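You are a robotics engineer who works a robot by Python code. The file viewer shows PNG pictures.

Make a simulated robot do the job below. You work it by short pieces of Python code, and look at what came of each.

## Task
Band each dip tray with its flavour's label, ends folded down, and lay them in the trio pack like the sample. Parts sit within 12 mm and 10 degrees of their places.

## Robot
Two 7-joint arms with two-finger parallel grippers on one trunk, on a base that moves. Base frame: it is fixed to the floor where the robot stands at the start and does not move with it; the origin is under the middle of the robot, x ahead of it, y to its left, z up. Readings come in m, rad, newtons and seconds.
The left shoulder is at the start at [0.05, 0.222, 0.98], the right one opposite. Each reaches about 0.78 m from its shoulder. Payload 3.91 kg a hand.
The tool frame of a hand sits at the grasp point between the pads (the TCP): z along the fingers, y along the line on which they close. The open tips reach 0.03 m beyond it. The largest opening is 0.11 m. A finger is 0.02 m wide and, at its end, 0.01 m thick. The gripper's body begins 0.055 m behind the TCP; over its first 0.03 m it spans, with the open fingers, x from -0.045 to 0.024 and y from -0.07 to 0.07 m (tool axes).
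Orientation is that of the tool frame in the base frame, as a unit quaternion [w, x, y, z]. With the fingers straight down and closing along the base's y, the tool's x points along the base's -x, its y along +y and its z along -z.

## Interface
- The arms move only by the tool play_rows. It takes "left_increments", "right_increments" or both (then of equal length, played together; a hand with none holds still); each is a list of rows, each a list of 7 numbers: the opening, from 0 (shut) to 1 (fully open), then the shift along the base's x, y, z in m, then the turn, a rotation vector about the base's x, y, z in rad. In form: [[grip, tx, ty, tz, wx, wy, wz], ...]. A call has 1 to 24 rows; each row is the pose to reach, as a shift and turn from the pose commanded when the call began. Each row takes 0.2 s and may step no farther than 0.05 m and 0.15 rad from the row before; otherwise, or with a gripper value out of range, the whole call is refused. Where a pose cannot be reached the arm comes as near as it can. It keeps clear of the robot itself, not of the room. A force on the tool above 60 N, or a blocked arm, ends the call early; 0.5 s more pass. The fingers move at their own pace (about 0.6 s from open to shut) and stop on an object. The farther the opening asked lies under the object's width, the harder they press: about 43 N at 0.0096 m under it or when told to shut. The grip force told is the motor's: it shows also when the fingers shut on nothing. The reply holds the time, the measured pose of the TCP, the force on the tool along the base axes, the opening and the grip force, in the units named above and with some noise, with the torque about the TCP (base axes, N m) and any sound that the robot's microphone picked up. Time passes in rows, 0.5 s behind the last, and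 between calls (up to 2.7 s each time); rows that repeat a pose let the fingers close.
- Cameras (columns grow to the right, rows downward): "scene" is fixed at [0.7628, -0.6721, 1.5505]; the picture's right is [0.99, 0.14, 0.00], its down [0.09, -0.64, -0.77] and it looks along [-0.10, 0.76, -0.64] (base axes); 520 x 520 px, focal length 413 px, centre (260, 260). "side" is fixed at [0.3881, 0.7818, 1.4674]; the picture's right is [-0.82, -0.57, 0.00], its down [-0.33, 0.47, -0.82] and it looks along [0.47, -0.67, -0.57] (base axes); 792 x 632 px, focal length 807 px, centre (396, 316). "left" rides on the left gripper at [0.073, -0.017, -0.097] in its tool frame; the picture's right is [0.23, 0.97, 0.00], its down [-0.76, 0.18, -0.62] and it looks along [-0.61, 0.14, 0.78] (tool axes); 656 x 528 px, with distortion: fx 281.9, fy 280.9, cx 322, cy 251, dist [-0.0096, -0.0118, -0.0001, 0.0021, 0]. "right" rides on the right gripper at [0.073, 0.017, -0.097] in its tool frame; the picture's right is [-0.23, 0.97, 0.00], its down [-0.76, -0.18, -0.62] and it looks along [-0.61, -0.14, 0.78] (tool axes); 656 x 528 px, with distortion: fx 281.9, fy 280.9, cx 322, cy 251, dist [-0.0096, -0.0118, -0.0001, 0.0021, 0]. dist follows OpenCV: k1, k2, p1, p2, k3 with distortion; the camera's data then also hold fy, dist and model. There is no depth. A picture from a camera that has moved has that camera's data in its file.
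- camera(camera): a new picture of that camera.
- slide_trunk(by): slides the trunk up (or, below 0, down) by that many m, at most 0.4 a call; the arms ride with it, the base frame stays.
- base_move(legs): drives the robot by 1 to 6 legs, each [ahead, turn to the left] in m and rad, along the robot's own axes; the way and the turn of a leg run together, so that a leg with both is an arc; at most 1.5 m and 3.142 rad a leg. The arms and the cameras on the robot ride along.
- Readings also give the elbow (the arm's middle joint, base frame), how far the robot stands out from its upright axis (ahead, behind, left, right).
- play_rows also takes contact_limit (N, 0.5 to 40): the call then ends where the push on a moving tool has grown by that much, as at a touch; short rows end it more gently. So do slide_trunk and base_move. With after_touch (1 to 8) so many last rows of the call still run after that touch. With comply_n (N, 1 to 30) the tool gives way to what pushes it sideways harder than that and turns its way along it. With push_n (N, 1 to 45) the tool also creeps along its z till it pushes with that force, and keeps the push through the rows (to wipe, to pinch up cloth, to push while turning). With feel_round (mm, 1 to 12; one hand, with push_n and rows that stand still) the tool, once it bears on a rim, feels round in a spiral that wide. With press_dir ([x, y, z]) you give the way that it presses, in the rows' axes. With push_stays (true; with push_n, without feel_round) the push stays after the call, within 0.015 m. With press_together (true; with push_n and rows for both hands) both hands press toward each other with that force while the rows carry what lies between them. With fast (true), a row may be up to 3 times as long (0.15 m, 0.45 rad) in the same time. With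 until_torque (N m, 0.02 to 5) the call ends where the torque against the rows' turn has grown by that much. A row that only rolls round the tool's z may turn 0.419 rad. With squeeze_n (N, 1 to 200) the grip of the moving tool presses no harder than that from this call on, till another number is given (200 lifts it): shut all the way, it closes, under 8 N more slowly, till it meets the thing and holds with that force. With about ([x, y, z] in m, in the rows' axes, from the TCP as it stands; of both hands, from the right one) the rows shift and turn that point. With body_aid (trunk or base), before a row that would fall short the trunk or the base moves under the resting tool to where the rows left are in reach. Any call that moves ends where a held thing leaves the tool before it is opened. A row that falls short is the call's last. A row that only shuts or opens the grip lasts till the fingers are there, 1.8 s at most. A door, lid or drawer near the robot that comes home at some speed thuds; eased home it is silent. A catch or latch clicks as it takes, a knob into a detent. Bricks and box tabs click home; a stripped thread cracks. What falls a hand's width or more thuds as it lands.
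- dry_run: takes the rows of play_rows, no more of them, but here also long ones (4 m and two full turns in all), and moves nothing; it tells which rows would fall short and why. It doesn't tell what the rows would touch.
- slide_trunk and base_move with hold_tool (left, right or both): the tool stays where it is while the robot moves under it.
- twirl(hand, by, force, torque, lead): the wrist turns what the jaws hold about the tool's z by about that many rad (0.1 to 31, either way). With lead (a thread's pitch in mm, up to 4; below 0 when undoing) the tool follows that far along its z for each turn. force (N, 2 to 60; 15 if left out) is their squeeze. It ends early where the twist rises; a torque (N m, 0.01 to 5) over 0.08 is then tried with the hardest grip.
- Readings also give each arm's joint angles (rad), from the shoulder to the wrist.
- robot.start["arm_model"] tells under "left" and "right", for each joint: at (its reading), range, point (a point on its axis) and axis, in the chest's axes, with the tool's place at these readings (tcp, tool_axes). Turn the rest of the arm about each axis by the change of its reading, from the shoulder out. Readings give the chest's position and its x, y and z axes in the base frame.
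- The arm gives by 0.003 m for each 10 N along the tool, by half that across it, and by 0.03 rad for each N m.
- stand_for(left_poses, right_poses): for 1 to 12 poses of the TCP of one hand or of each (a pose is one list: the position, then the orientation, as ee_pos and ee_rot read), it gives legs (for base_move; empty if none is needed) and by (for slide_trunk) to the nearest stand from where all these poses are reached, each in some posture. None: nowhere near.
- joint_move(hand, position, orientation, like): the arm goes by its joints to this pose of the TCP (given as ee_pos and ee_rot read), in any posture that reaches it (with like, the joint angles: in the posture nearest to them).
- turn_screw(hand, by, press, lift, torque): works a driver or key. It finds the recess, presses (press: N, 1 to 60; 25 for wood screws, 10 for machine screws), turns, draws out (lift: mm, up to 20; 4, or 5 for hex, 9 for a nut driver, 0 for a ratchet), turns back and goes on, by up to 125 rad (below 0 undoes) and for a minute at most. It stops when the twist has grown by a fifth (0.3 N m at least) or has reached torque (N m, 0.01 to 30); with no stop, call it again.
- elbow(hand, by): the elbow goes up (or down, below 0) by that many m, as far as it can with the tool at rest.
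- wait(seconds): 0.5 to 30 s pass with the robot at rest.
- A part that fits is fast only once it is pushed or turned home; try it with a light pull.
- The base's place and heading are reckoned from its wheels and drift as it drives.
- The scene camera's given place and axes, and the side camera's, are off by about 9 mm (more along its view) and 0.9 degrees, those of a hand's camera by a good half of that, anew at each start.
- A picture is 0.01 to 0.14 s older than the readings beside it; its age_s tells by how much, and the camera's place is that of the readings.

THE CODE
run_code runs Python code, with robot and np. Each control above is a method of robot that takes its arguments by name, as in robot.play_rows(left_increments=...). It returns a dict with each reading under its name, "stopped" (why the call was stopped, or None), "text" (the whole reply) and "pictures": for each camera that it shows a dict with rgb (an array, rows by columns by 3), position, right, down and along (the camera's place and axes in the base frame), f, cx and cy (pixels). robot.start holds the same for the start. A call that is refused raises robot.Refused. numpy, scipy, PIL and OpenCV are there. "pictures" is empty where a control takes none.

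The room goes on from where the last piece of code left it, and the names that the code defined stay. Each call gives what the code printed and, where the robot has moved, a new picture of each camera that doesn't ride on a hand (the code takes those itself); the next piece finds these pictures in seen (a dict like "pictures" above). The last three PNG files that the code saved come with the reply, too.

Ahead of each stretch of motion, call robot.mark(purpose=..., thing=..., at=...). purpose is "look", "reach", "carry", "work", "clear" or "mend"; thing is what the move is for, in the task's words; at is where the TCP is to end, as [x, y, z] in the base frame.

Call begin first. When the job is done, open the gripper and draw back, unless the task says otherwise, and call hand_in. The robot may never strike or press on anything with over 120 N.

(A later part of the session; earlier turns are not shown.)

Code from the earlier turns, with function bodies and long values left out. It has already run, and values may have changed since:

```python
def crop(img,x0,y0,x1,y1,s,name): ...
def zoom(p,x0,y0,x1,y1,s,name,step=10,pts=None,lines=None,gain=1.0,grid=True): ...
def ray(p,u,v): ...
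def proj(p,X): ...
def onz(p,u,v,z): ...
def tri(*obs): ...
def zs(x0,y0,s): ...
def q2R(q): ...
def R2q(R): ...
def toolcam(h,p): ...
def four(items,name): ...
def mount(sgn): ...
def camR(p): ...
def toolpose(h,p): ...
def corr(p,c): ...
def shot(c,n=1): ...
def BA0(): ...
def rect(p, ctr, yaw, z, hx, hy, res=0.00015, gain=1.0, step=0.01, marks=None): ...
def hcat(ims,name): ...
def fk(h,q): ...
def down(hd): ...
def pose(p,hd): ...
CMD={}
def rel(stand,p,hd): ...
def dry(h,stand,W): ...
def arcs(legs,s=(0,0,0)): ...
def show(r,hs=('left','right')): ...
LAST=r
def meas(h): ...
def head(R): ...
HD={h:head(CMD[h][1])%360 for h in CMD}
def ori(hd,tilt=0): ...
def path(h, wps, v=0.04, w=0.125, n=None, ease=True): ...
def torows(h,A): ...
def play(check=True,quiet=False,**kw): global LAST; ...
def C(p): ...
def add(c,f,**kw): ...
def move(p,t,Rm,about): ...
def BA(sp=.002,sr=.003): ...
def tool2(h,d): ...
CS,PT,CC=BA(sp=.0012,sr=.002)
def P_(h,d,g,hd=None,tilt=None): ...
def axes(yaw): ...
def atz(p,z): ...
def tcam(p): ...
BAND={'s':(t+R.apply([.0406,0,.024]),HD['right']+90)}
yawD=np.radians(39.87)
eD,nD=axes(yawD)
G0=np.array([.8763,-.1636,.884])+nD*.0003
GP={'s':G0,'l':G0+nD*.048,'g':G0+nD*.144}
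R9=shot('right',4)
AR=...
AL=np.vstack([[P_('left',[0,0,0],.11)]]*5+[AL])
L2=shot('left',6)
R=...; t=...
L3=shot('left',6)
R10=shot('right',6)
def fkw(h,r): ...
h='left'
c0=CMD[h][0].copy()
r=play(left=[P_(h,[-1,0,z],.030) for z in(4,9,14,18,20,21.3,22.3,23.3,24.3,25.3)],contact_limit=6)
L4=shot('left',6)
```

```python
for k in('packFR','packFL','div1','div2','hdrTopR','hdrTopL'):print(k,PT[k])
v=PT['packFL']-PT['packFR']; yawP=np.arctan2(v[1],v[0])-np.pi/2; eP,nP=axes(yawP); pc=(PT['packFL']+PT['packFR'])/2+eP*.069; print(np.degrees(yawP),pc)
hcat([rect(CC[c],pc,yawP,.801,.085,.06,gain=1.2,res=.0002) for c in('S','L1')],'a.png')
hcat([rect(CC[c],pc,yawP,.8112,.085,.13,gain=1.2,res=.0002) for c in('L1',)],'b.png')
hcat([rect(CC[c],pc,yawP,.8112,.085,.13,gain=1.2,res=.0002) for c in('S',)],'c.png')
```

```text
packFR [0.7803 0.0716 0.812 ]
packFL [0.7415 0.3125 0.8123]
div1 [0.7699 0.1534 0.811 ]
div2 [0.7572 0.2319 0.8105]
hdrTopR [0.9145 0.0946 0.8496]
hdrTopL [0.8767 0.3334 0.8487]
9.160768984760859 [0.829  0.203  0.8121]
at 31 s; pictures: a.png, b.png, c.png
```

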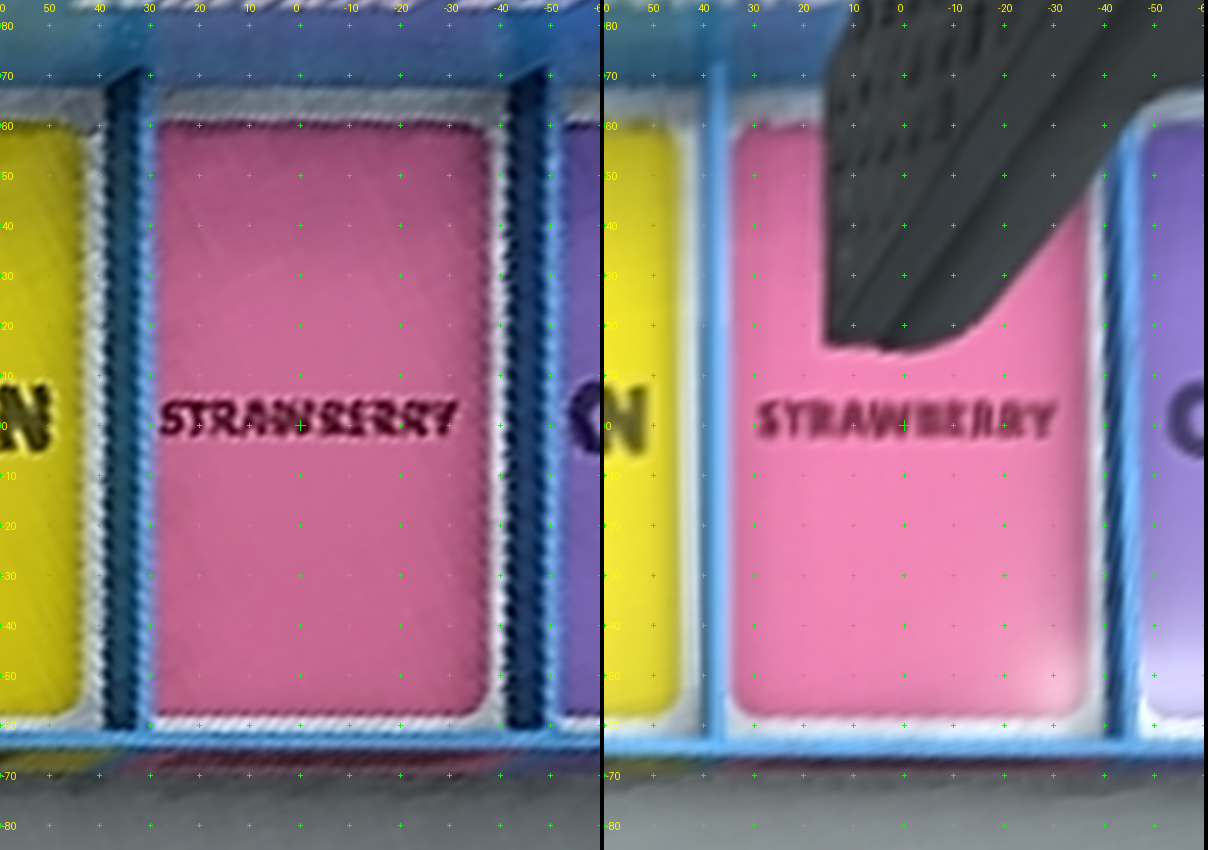

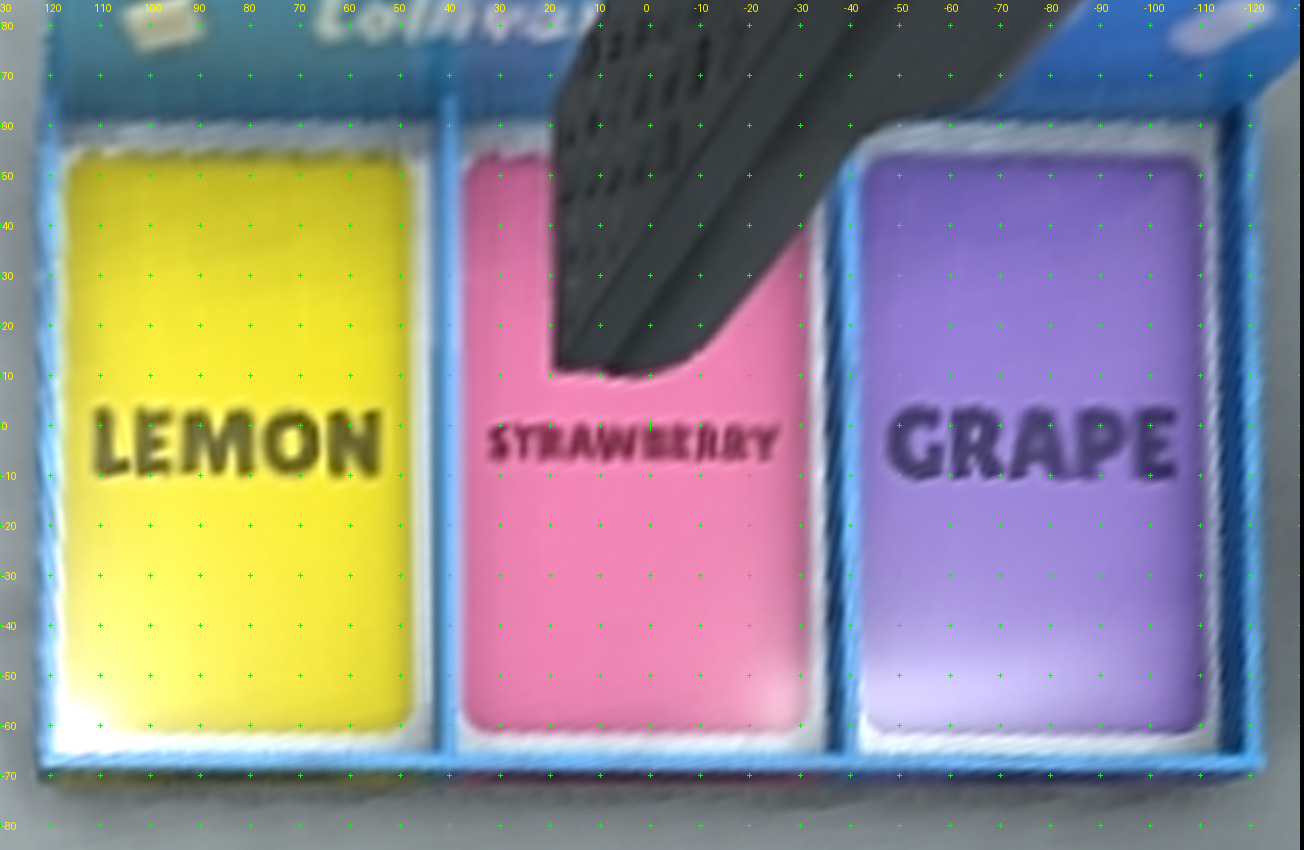

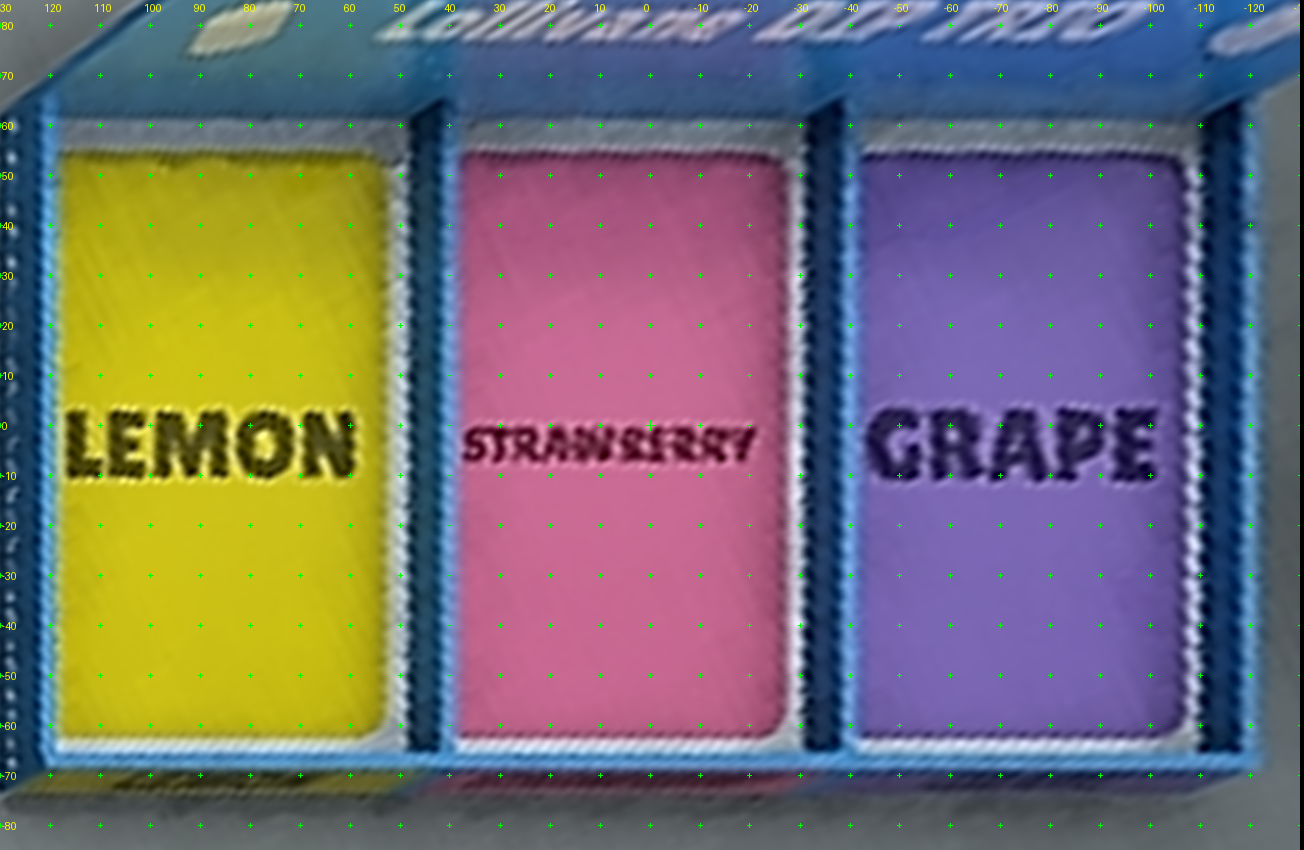

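```python
h='left'
top=CMD[h][0].copy(); Rl=CMD[h][1]
def Q(d,g): return np.r_[top+Rl.apply(np.array(d)/1000),HD['left'],g,0]
r=play(left=[Q([0,0,1.5],.030),Q([0,0,2.6],.030),Q([0,0,2.6],.030)])
robot.mark(purpose='work',thing='strawberry label: fold its ends down',at=list(map(float,Q([0,-.7,11.5],0)[:3])))
r=play(left=[Q([0,0,-1],.030),Q([0,-.3,-3],.030),Q([0,-.7,-3.5],.067),Q([0,-.7,-3],.067)])
L5=shot('left',4)
r=play(left=[Q([0,-.7,z],.067) for z in(-1,1,3,5.5,8.5,11.5)],contact_limit=8)
L6=shot('left',4)
four([((L5,210,60,440,300,2.9),dict(gain=1.3,step=20)),((L6,210,60,440,300,2.9),dict(gain=1.3,step=20))],'a.png')
```

```text
t 31.2 stopped None
left [0.6876, 0.0565, 0.8511] [-0.002, -0.099, 0.995, 0.0] F [-0.4, 1.4, 7.2] T [0.02, -0.05, -0.03] w 0.0318 g 0.0 q [1.712, -0.126, -1.803, 1.574, -1.422, 1.323, -1.431]
   left joints allow a turn about the tool's z of [1.571, -4.538]
  cmd [0.6886 0.0573 0.8486] 191.43 cam [0.6889 0.058  0.8514] -168.62
t 32.5 stopped None
left [0.6883, 0.0561, 0.8531] [-0.003, -0.1, 0.995, -0.001] F [-0.4, -0.4, 0.0] T [0.01, 0.0, -0.01] w 0.0668 g 0.0 q [1.717, -0.124, -1.796, 1.574, -1.417, 1.326, -1.433]
   left joints allow a turn about the tool's z of [1.571, -4.712]
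  cmd [0.6887 0.0566 0.8542] 191.43 cam [0.6902 0.0567 0.8544] -168.51
t 34.1 stopped None
left [0.6867, 0.0554, 0.8396] [-0.003, -0.1, 0.995, -0.001] F [-0.3, -0.6, 0.3] T [0.0, 0.04, -0.01] w 0.0668 g 0.0 q [1.693, -0.131, -1.819, 1.571, -1.44, 1.304, -1.431]
   left joints allow a turn about the tool's z of [1.571, -4.538]
  cmd [0.6887 0.0567 0.8397] 191.43 cam [0.6885 0.056  0.8412] -168.66
at 34 s; pictures: scene, side, a.png
```

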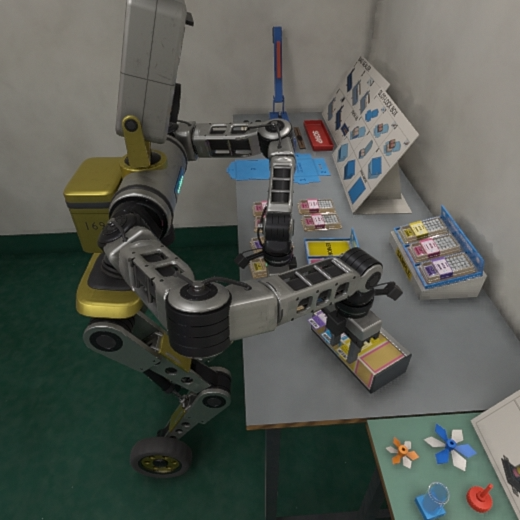

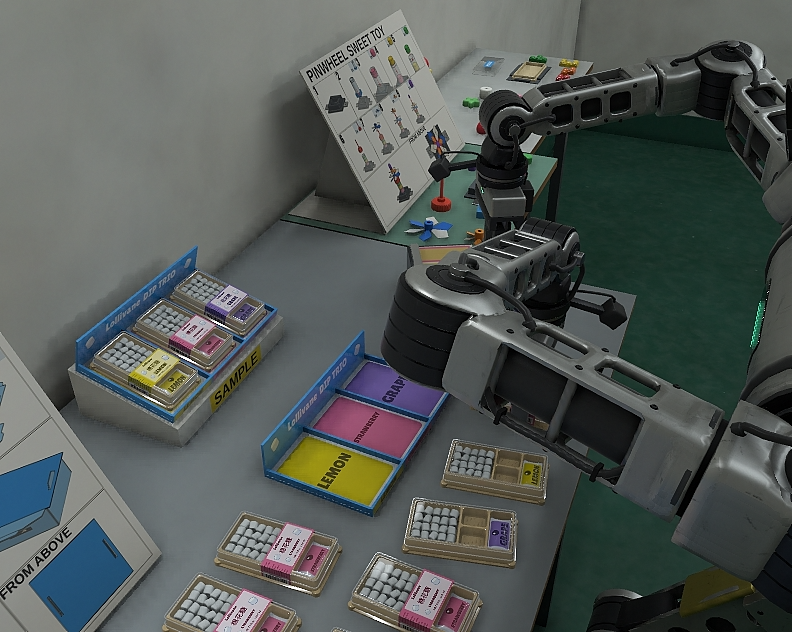

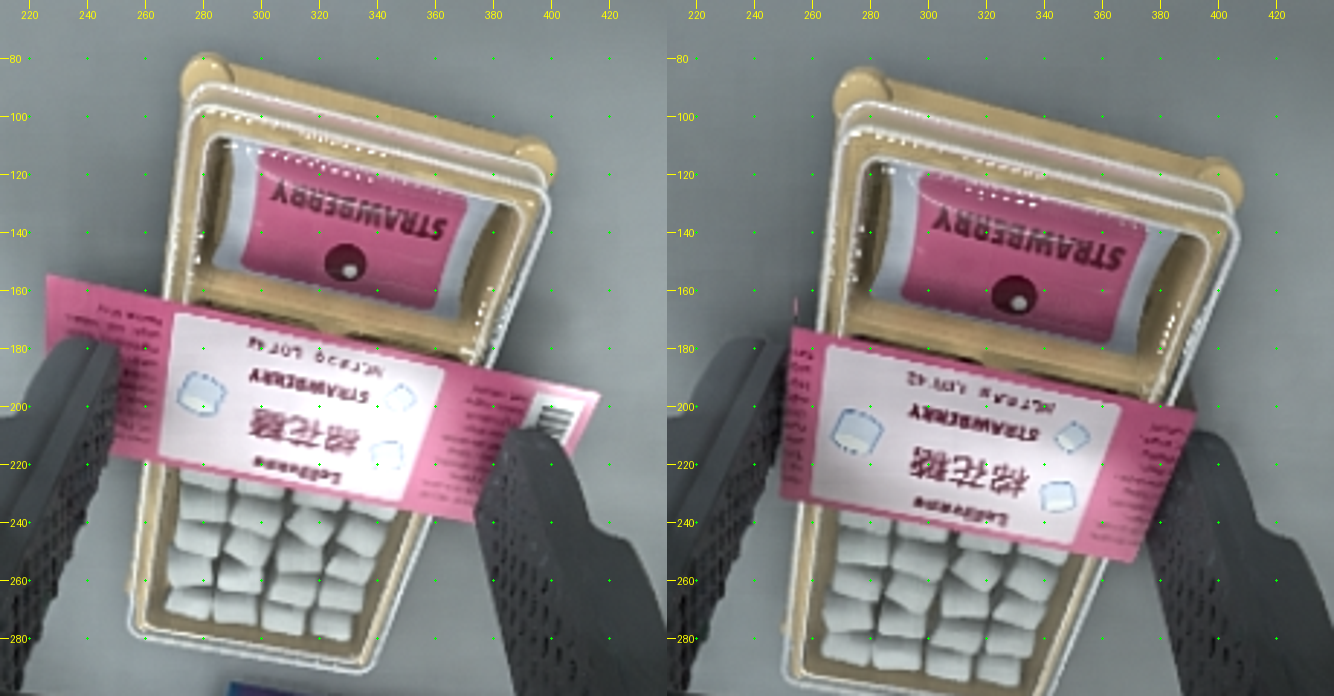

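```python
L6=shot('left',8)
hcat([rect(tcam(L6),[0,0],np.pi,-.0185,.07,.06,gain=1.3,res=.00013)],'a.png')
C1=shot('scene',6); zoom(C1,240,270,320,330,14,'b.png',gain=1.3)
R11=shot('right',8); zoom(R11,0,120,200,330,5.5,'c.png',gain=1.3)
```

```text
at 34 s; pictures: a.png, b.png, c.png
```

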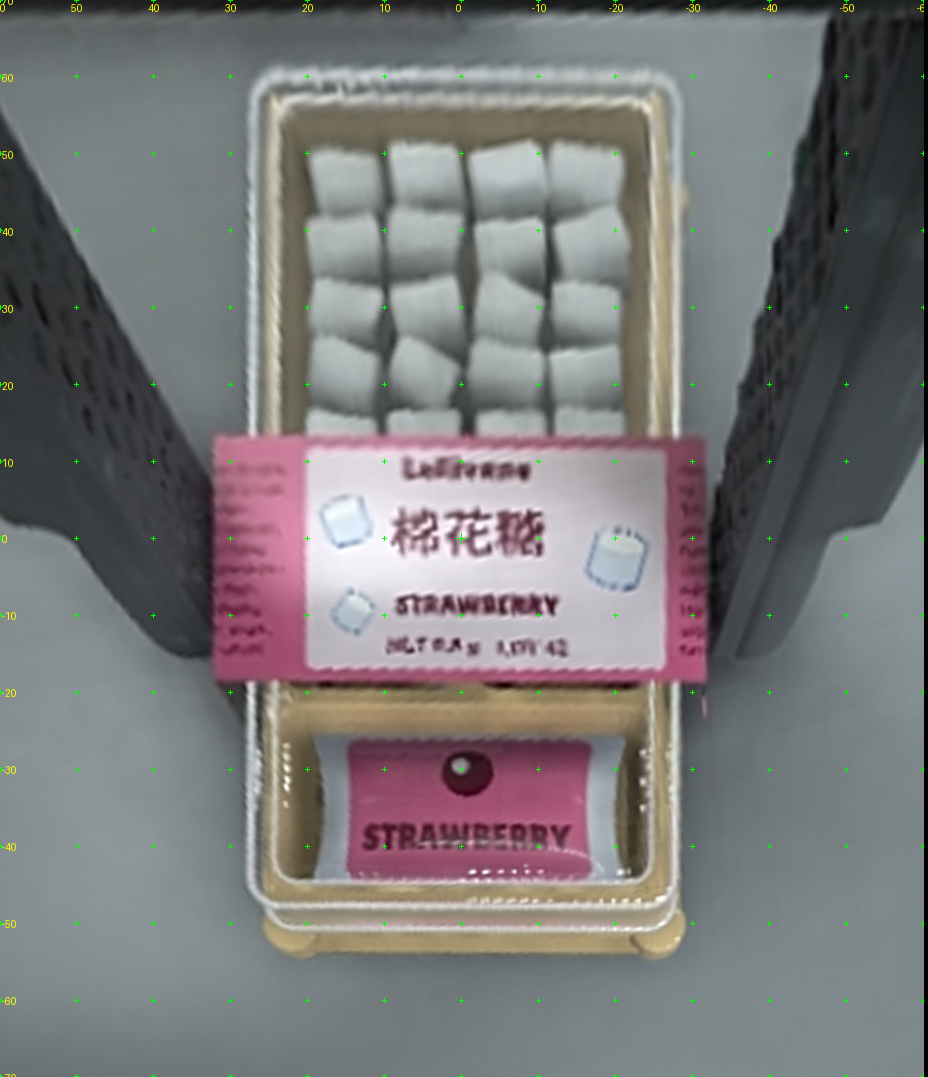

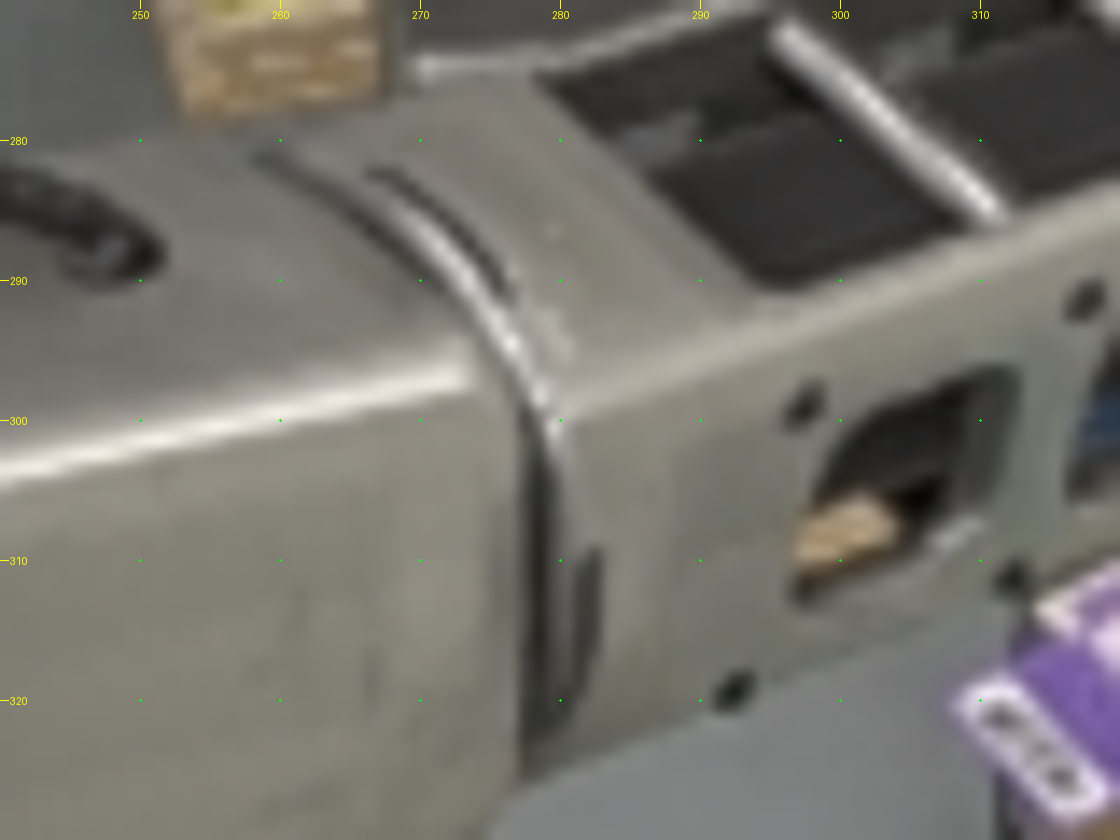

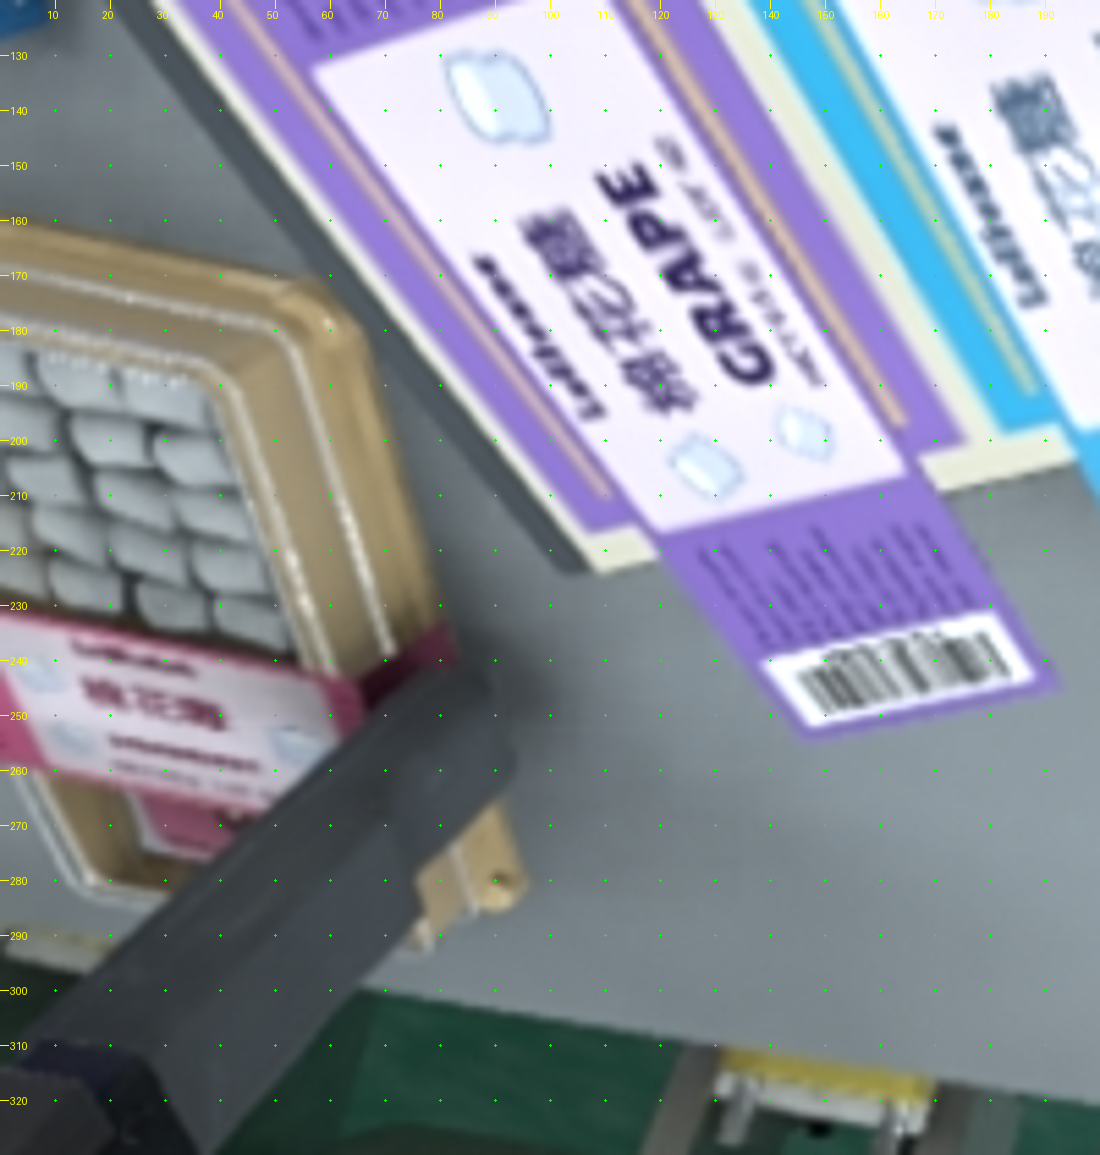

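```python
r=play(left=[Q([0,-.7,11.5],.055)]*4,squeeze_n=5)
L7=shot('left',8); R12=shot('right',8)
hcat([rect(tcam(L7),[0,0],np.pi,-.0185,.07,.06,gain=1.3,res=.00013)],'a.png')
four([((R11,20,205,110,305,7.5),dict(gain=1.6)),((R12,20,205,110,305,7.5),dict(gain=1.6))],'c.png')
```

```text
t 35.5 stopped None
left [0.6866, 0.0553, 0.8393] [-0.003, -0.1, 0.995, -0.001] F [-0.1, -0.4, -0.2] T [-0.01, 0.02, 0.03] w 0.0642 g 5.4 q [1.693, -0.131, -1.82, 1.571, -1.442, 1.304, -1.429]
   left_mean force [0.0, -0.06, 0.09]
   right_mean force [-0.03, 0.27, 0.19]
   left joints allow a turn about the tool's z of [1.571, -4.538]
   heard thud
  cmd [0.6887 0.0567 0.8397] 191.43 cam [0.6884 0.056  0.841 ] -168.66
at 36 s; pictures: scene, side, a.png, c.png
```

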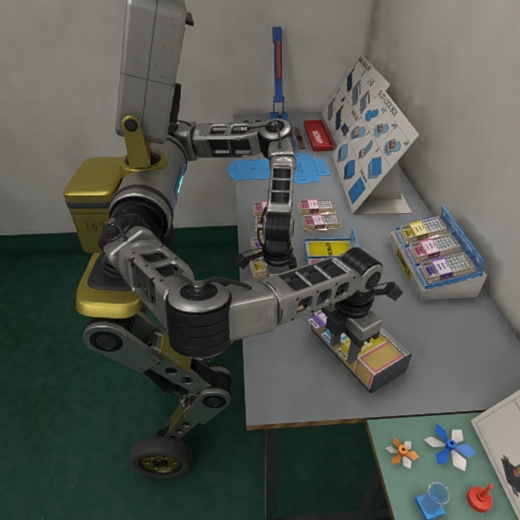

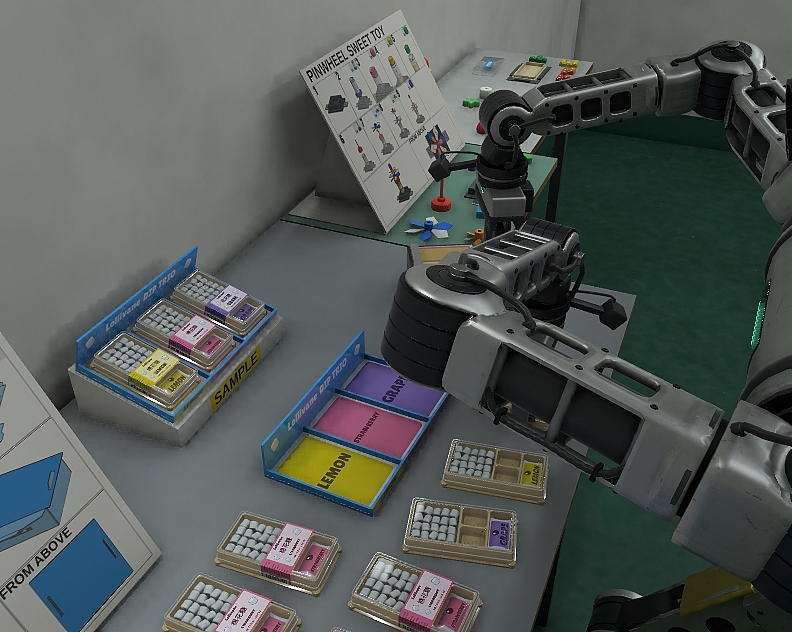

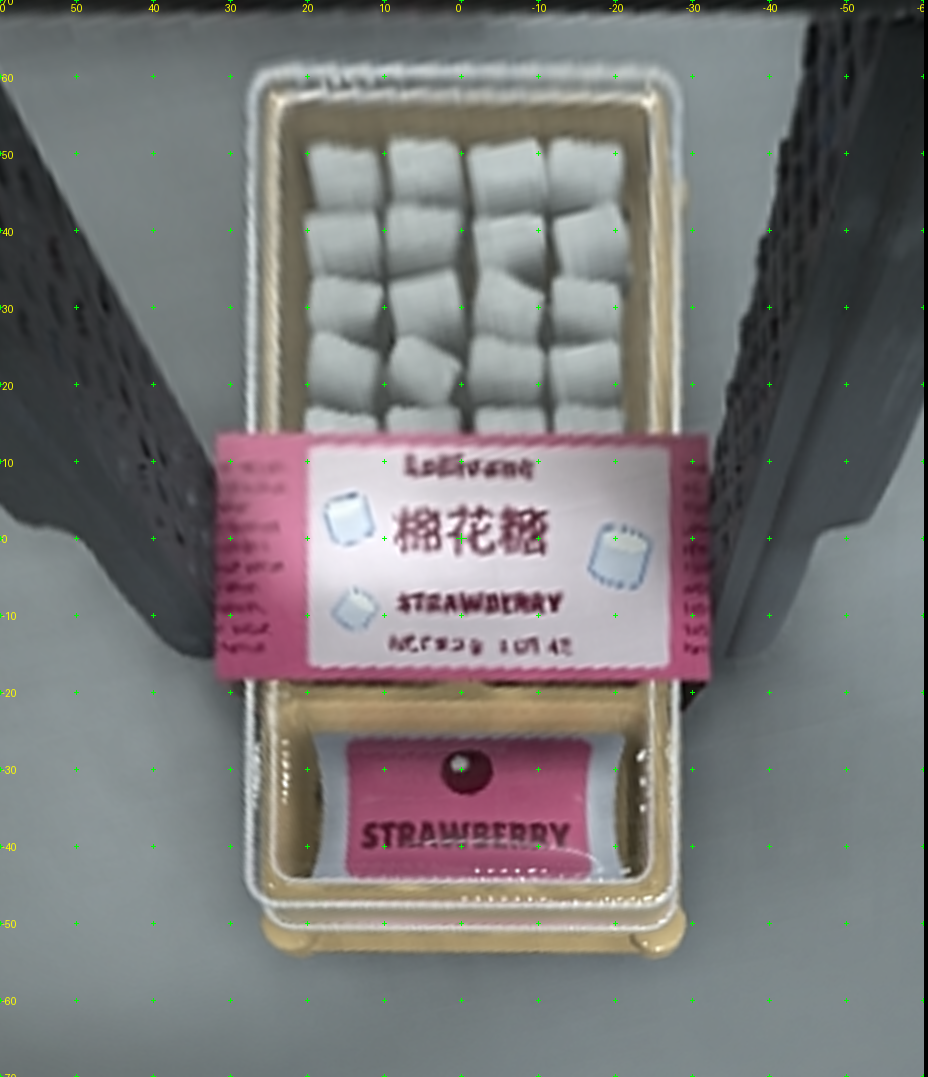

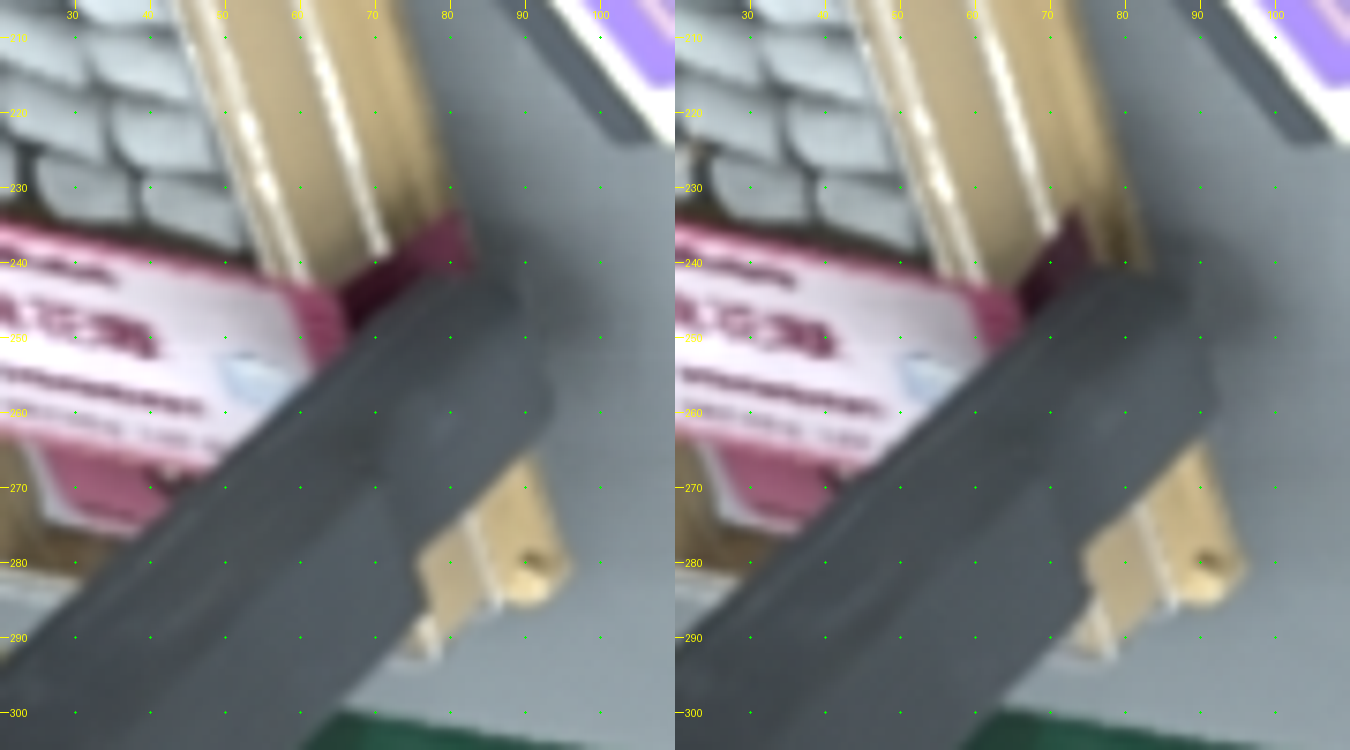

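```python
CELL={'g':pc-nP*.080,'s':pc.copy(),'l':pc+nP*.080}
robot.mark(purpose='carry',thing='banded strawberry tray into the trio pack',at=list(map(float,atz(CELL['s']-eP*.0065,.844))))
r=play(left=[Q([0,-.7,10],.055),Q([0,-.7,7.5],.055)])
L8=shot('left',8); R13=shot('right',8)
hcat([rect(tcam(p),[0,0],np.pi,-.0185,.07,.045,gain=1.3,res=.00014) for p in(L7,L8)],'a.png')
four([((R12,0,150,120,310,5.5),dict(gain=1.4)),((R13,0,150,120,310,5.5),dict(gain=1.4))],'c.png')
```

```text
t 36.2 stopped None
left [0.6877, 0.0546, 0.8436] [-0.003, -0.1, 0.995, -0.001] F [0.3, -0.3, 0.0] T [0.0, -0.01, -0.01] w 0.0642 g 5.0 q [1.698, -0.129, -1.815, 1.571, -1.436, 1.309, -1.429]
   left joints allow a turn about the tool's z of [1.571, -4.538]
  cmd [0.6887 0.0566 0.8437] 191.43 cam [0.6889 0.057  0.843 ] -168.58
at 36 s; pictures: scene, side, a.png, c.png
```

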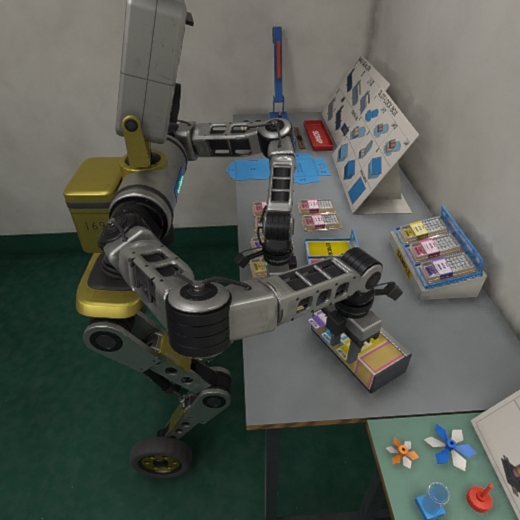

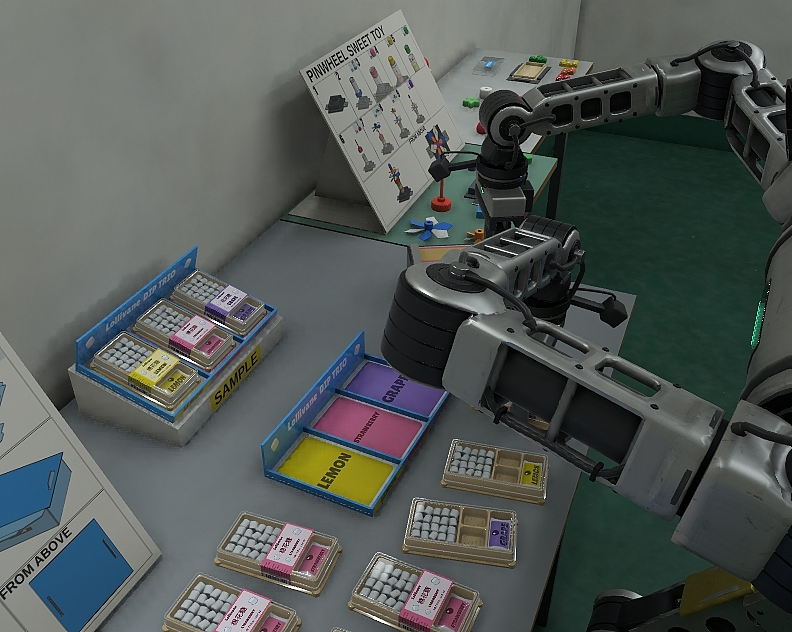

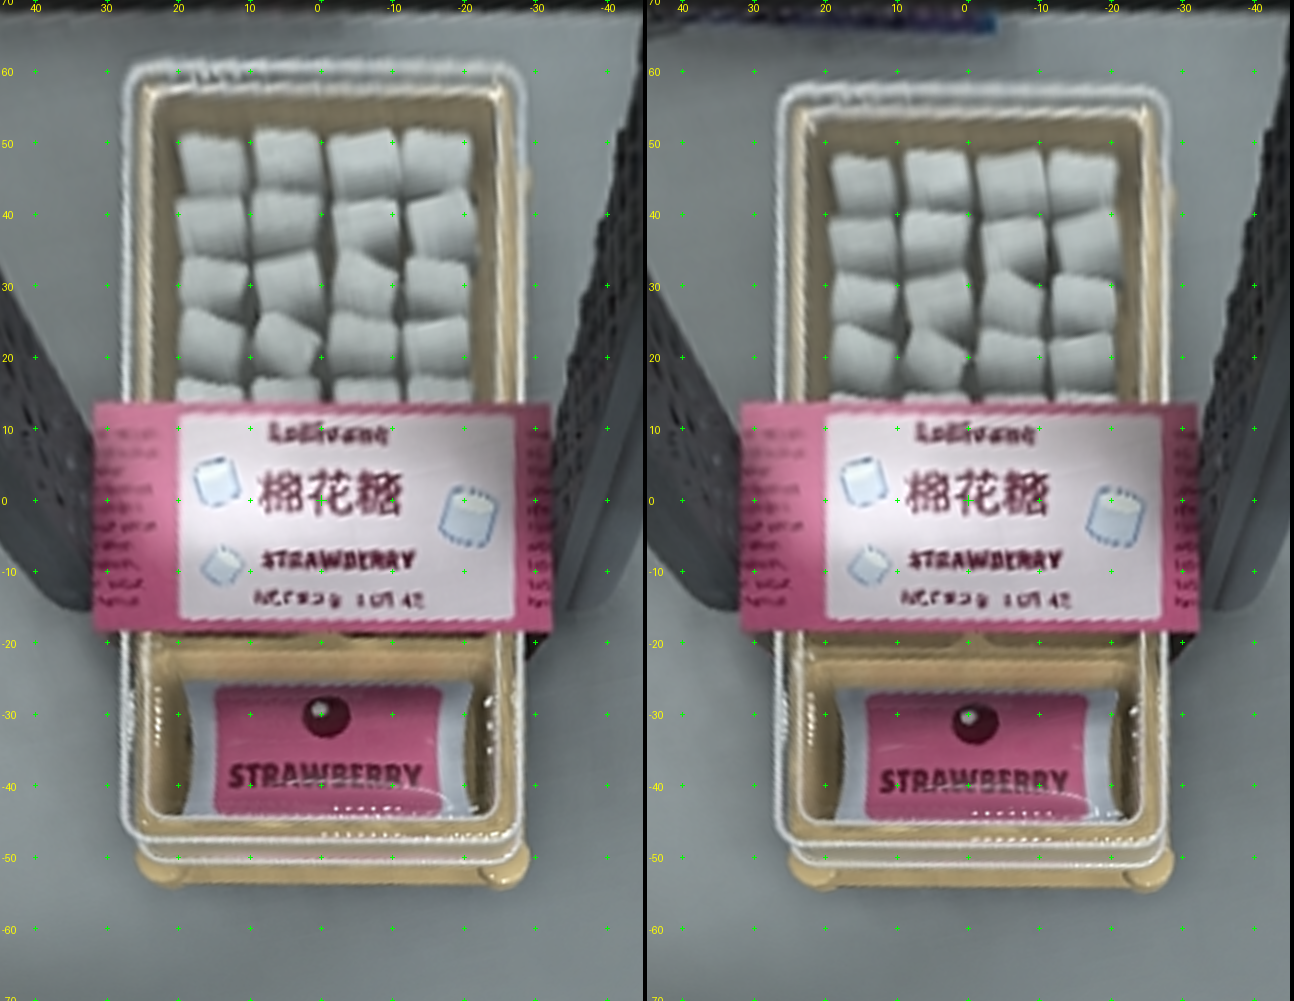

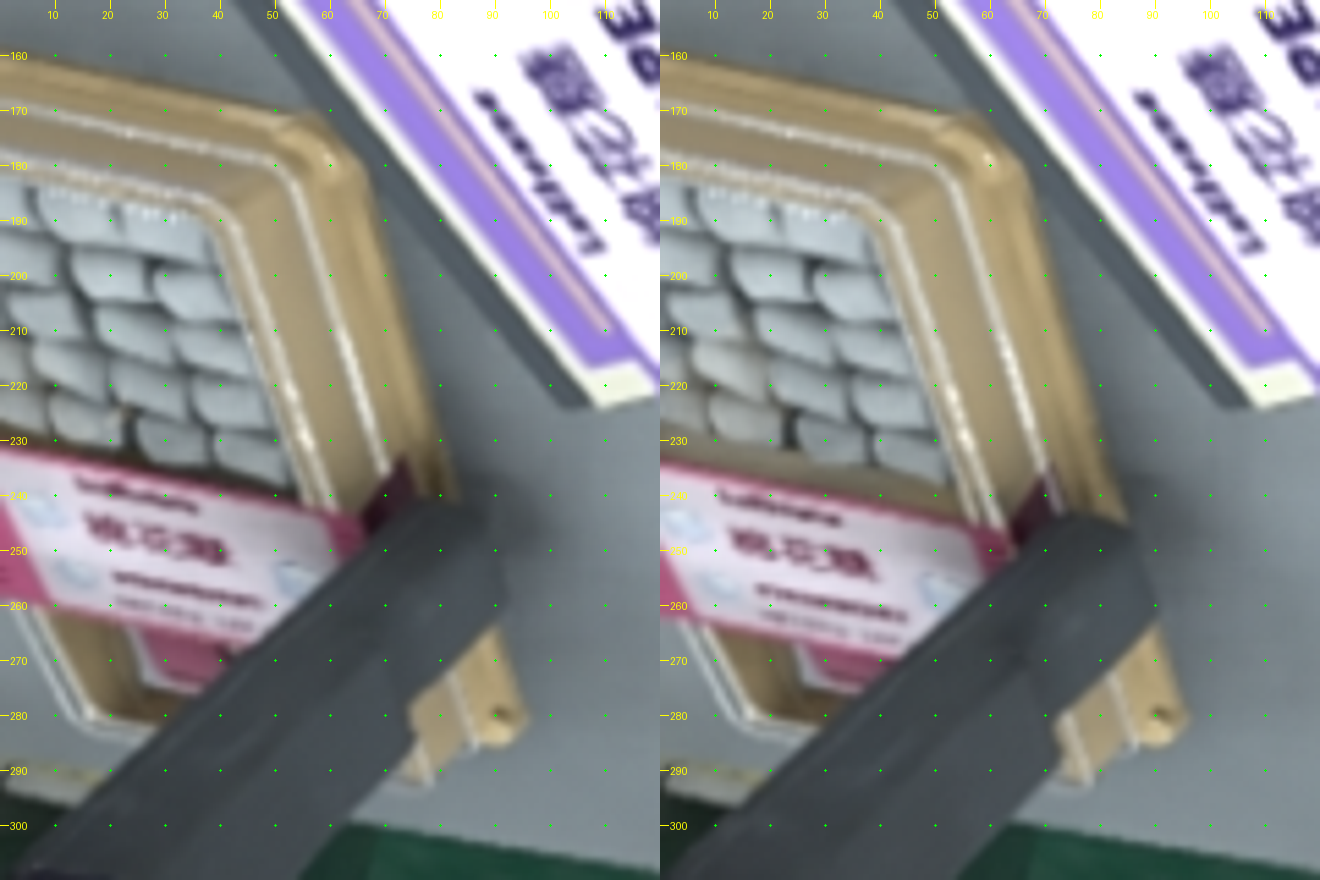

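```python
robot.mark(purpose='work',thing='strawberry label: press it home on the tray',at=list(map(float,Q([2.5,-.7,12],0)[:3])))
r=play(left=[Q([1.5,-.7,8],.055),Q([2.5,-.7,9],.055),Q([2.5,-.7,10.5],.055),Q([2.5,-.7,12.5],.055),Q([2.5,-.7,15],.055),Q([2.5,-.7,17.5],.055),Q([2.5,-.7,17.5],.055)],squeeze_n=18)
L9=shot('left',6); R14=shot('right',6)
r=play(left=[Q([2.5,-.7,12],.055),Q([2.5,-.7,8],.055)])
L10=shot('left',6); R15=shot('right',6)
hcat([rect(tcam(p),[0,0],np.pi,-.0185,.07,.045,gain=1.3,res=.00014) for p in(L9,L10)],'a.png')
four([((R14,0,150,120,310,5.5),dict(gain=1.4)),((R15,0,150,120,310,5.5),dict(gain=1.4))],'c.png')
```

```text
t 37.9 stopped None
left [0.6839, 0.0558, 0.8381] [-0.003, -0.099, 0.995, -0.002] F [-1.6, 0.1, 11.9] T [0.05, 0.02, 0.0] w 0.0636 g 15.8 q [1.691, -0.129, -1.82, 1.58, -1.445, 1.3, -1.421]
   left joints allow a turn about the tool's z of [1.571, -4.538]
  cmd [0.6863 0.0562 0.8336] 191.43 cam [0.6854 0.0559 0.8397] -168.64
t 38.7 stopped None
left [0.6864, 0.0549, 0.8408] [-0.003, -0.1, 0.995, -0.001] F [-0.8, 0.3, -0.6] T [0.02, 0.0, -0.01] w 0.0636 g 15.5 q [1.698, -0.129, -1.813, 1.578, -1.438, 1.309, -1.424]
   left joints allow a turn about the tool's z of [1.571, -4.538]
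  cmd [0.6863 0.0561 0.8431] 191.43 cam [0.6871 0.0564 0.8426] -168.57
at 39 s; pictures: scene, side, a.png, c.png
```

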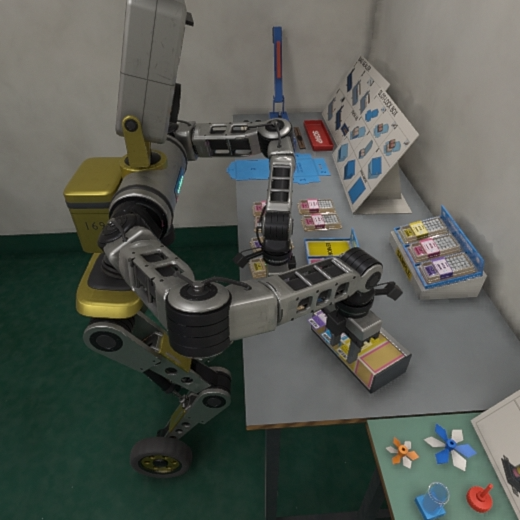

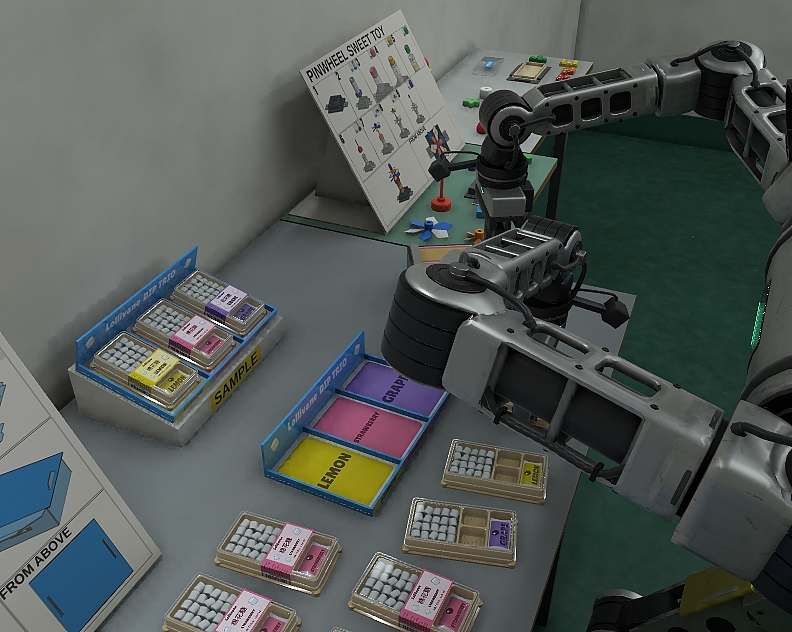

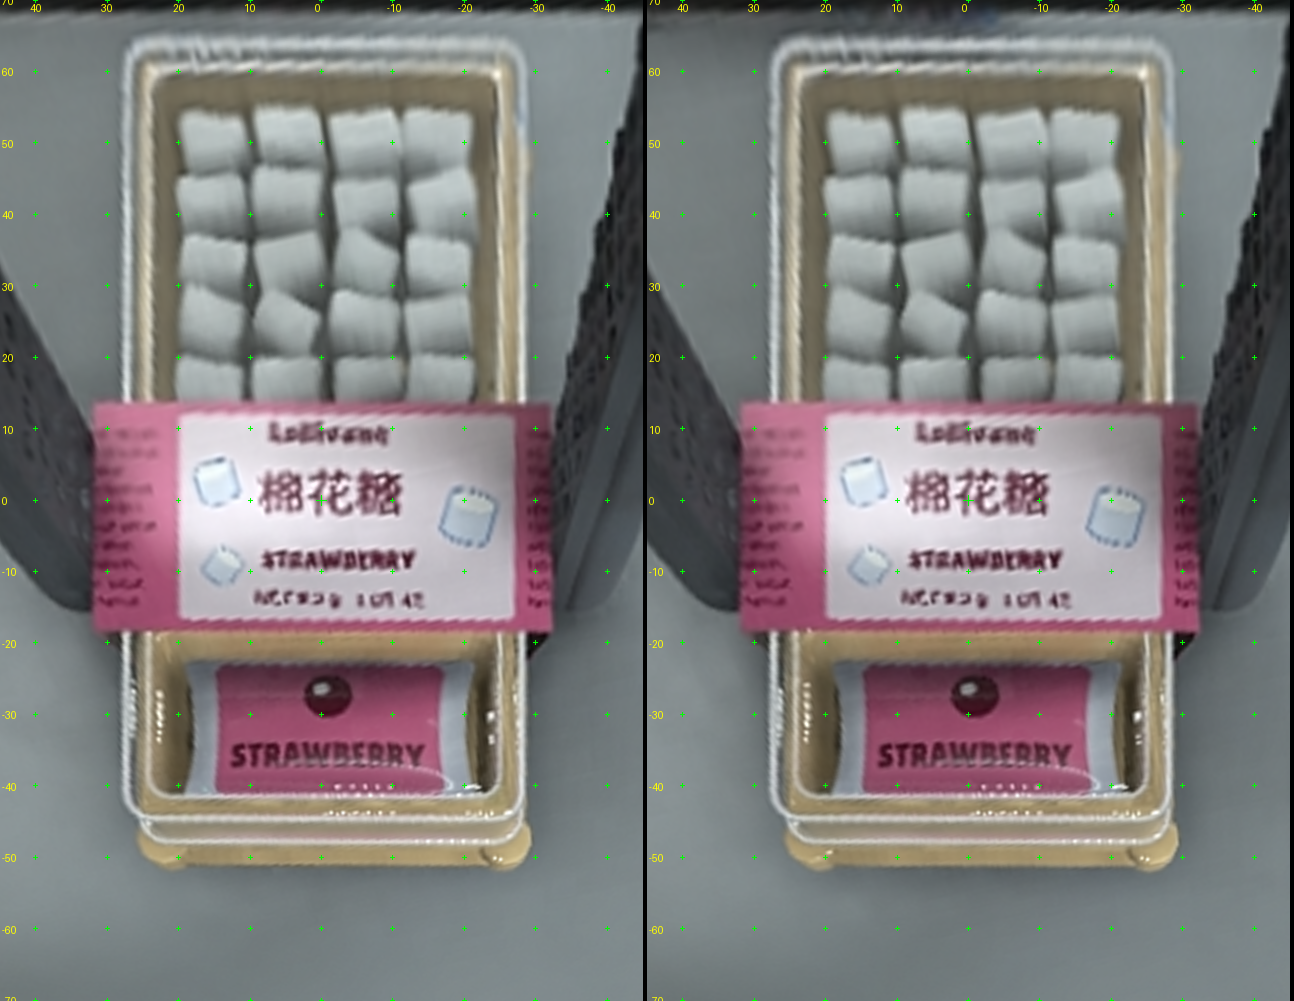

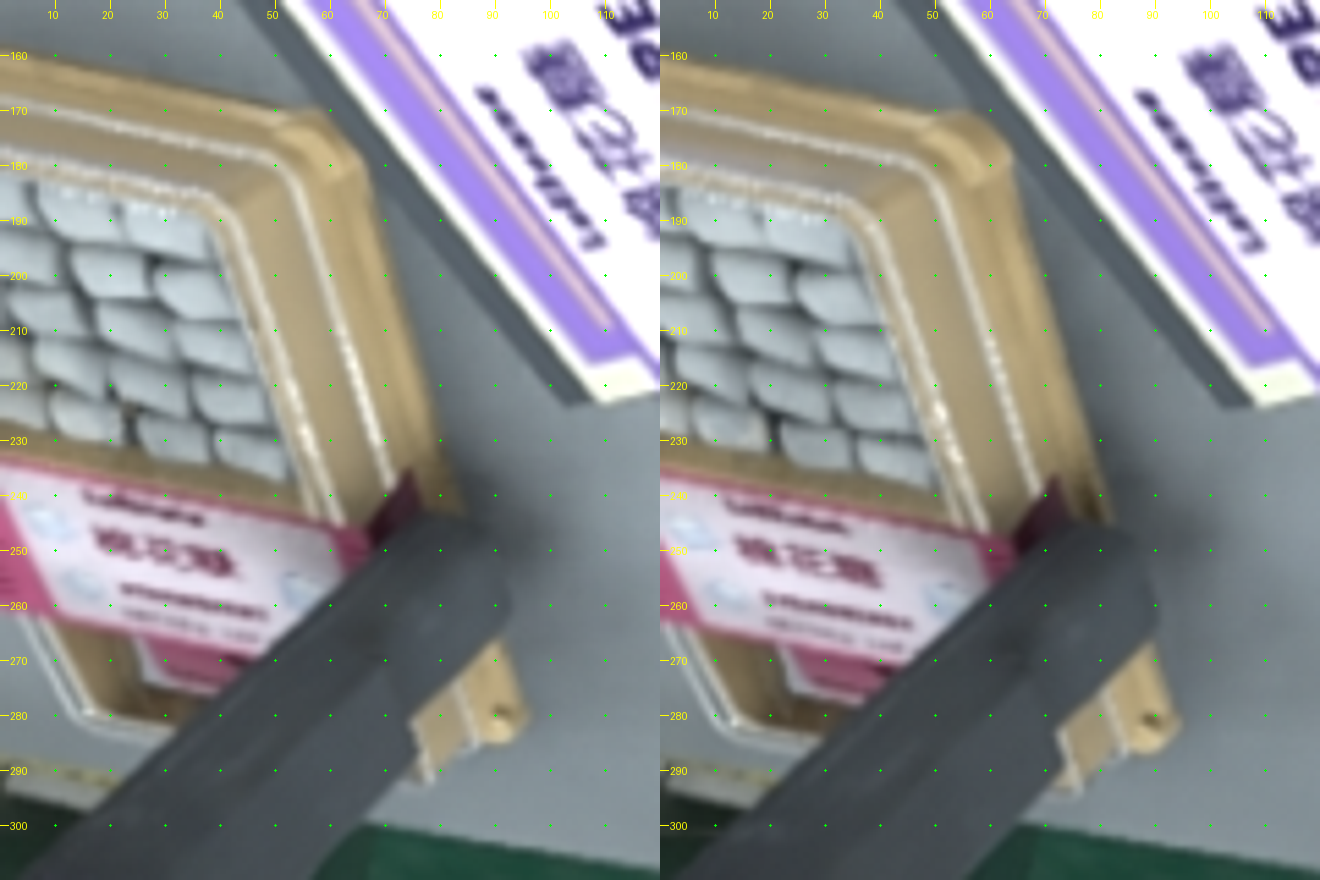

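```python
tg=CELL['s']-eP*.0095; hdP=np.degrees(yawP)+180; c0=CMD[h][0]
robot.mark(purpose='carry',thing='banded strawberry tray into the trio pack',at=list(map(float,atz(tg,.843))))
A=path('left',[(atz(c0+(tg-c0)*.08,.872),HD[h],.055),(atz(c0+(tg-c0)*.88,.874),hdP,.055),(atz(tg,.858),hdP,.055)],v=.02); print(len(A))
r=play(left=A)
L11=shot('left',6)
hcat([rect(tcam(L11),[0,0],np.pi,-z,.08,.055,gain=1.3,res=.00017) for z in(.0185,.047)],'a.png')
```

```text
13
t 41.8 stopped None
left [0.8179, 0.2015, 0.8568] [-0.001, -0.079, 0.997, -0.001] F [0.2, 0.3, -0.3] T [0.02, 0.04, 0.01] w 0.0636 g 15.7 q [1.672, 0.18, -1.801, 1.335, -1.419, 1.388, -2.007]
   left joints allow a turn about the tool's z of [0.873, -5.236]
  cmd [0.8196 0.2015 0.858 ] 189.16 cam [0.8193 0.2012 0.858 ] -170.81
at 42 s; pictures: scene, side, a.png
```

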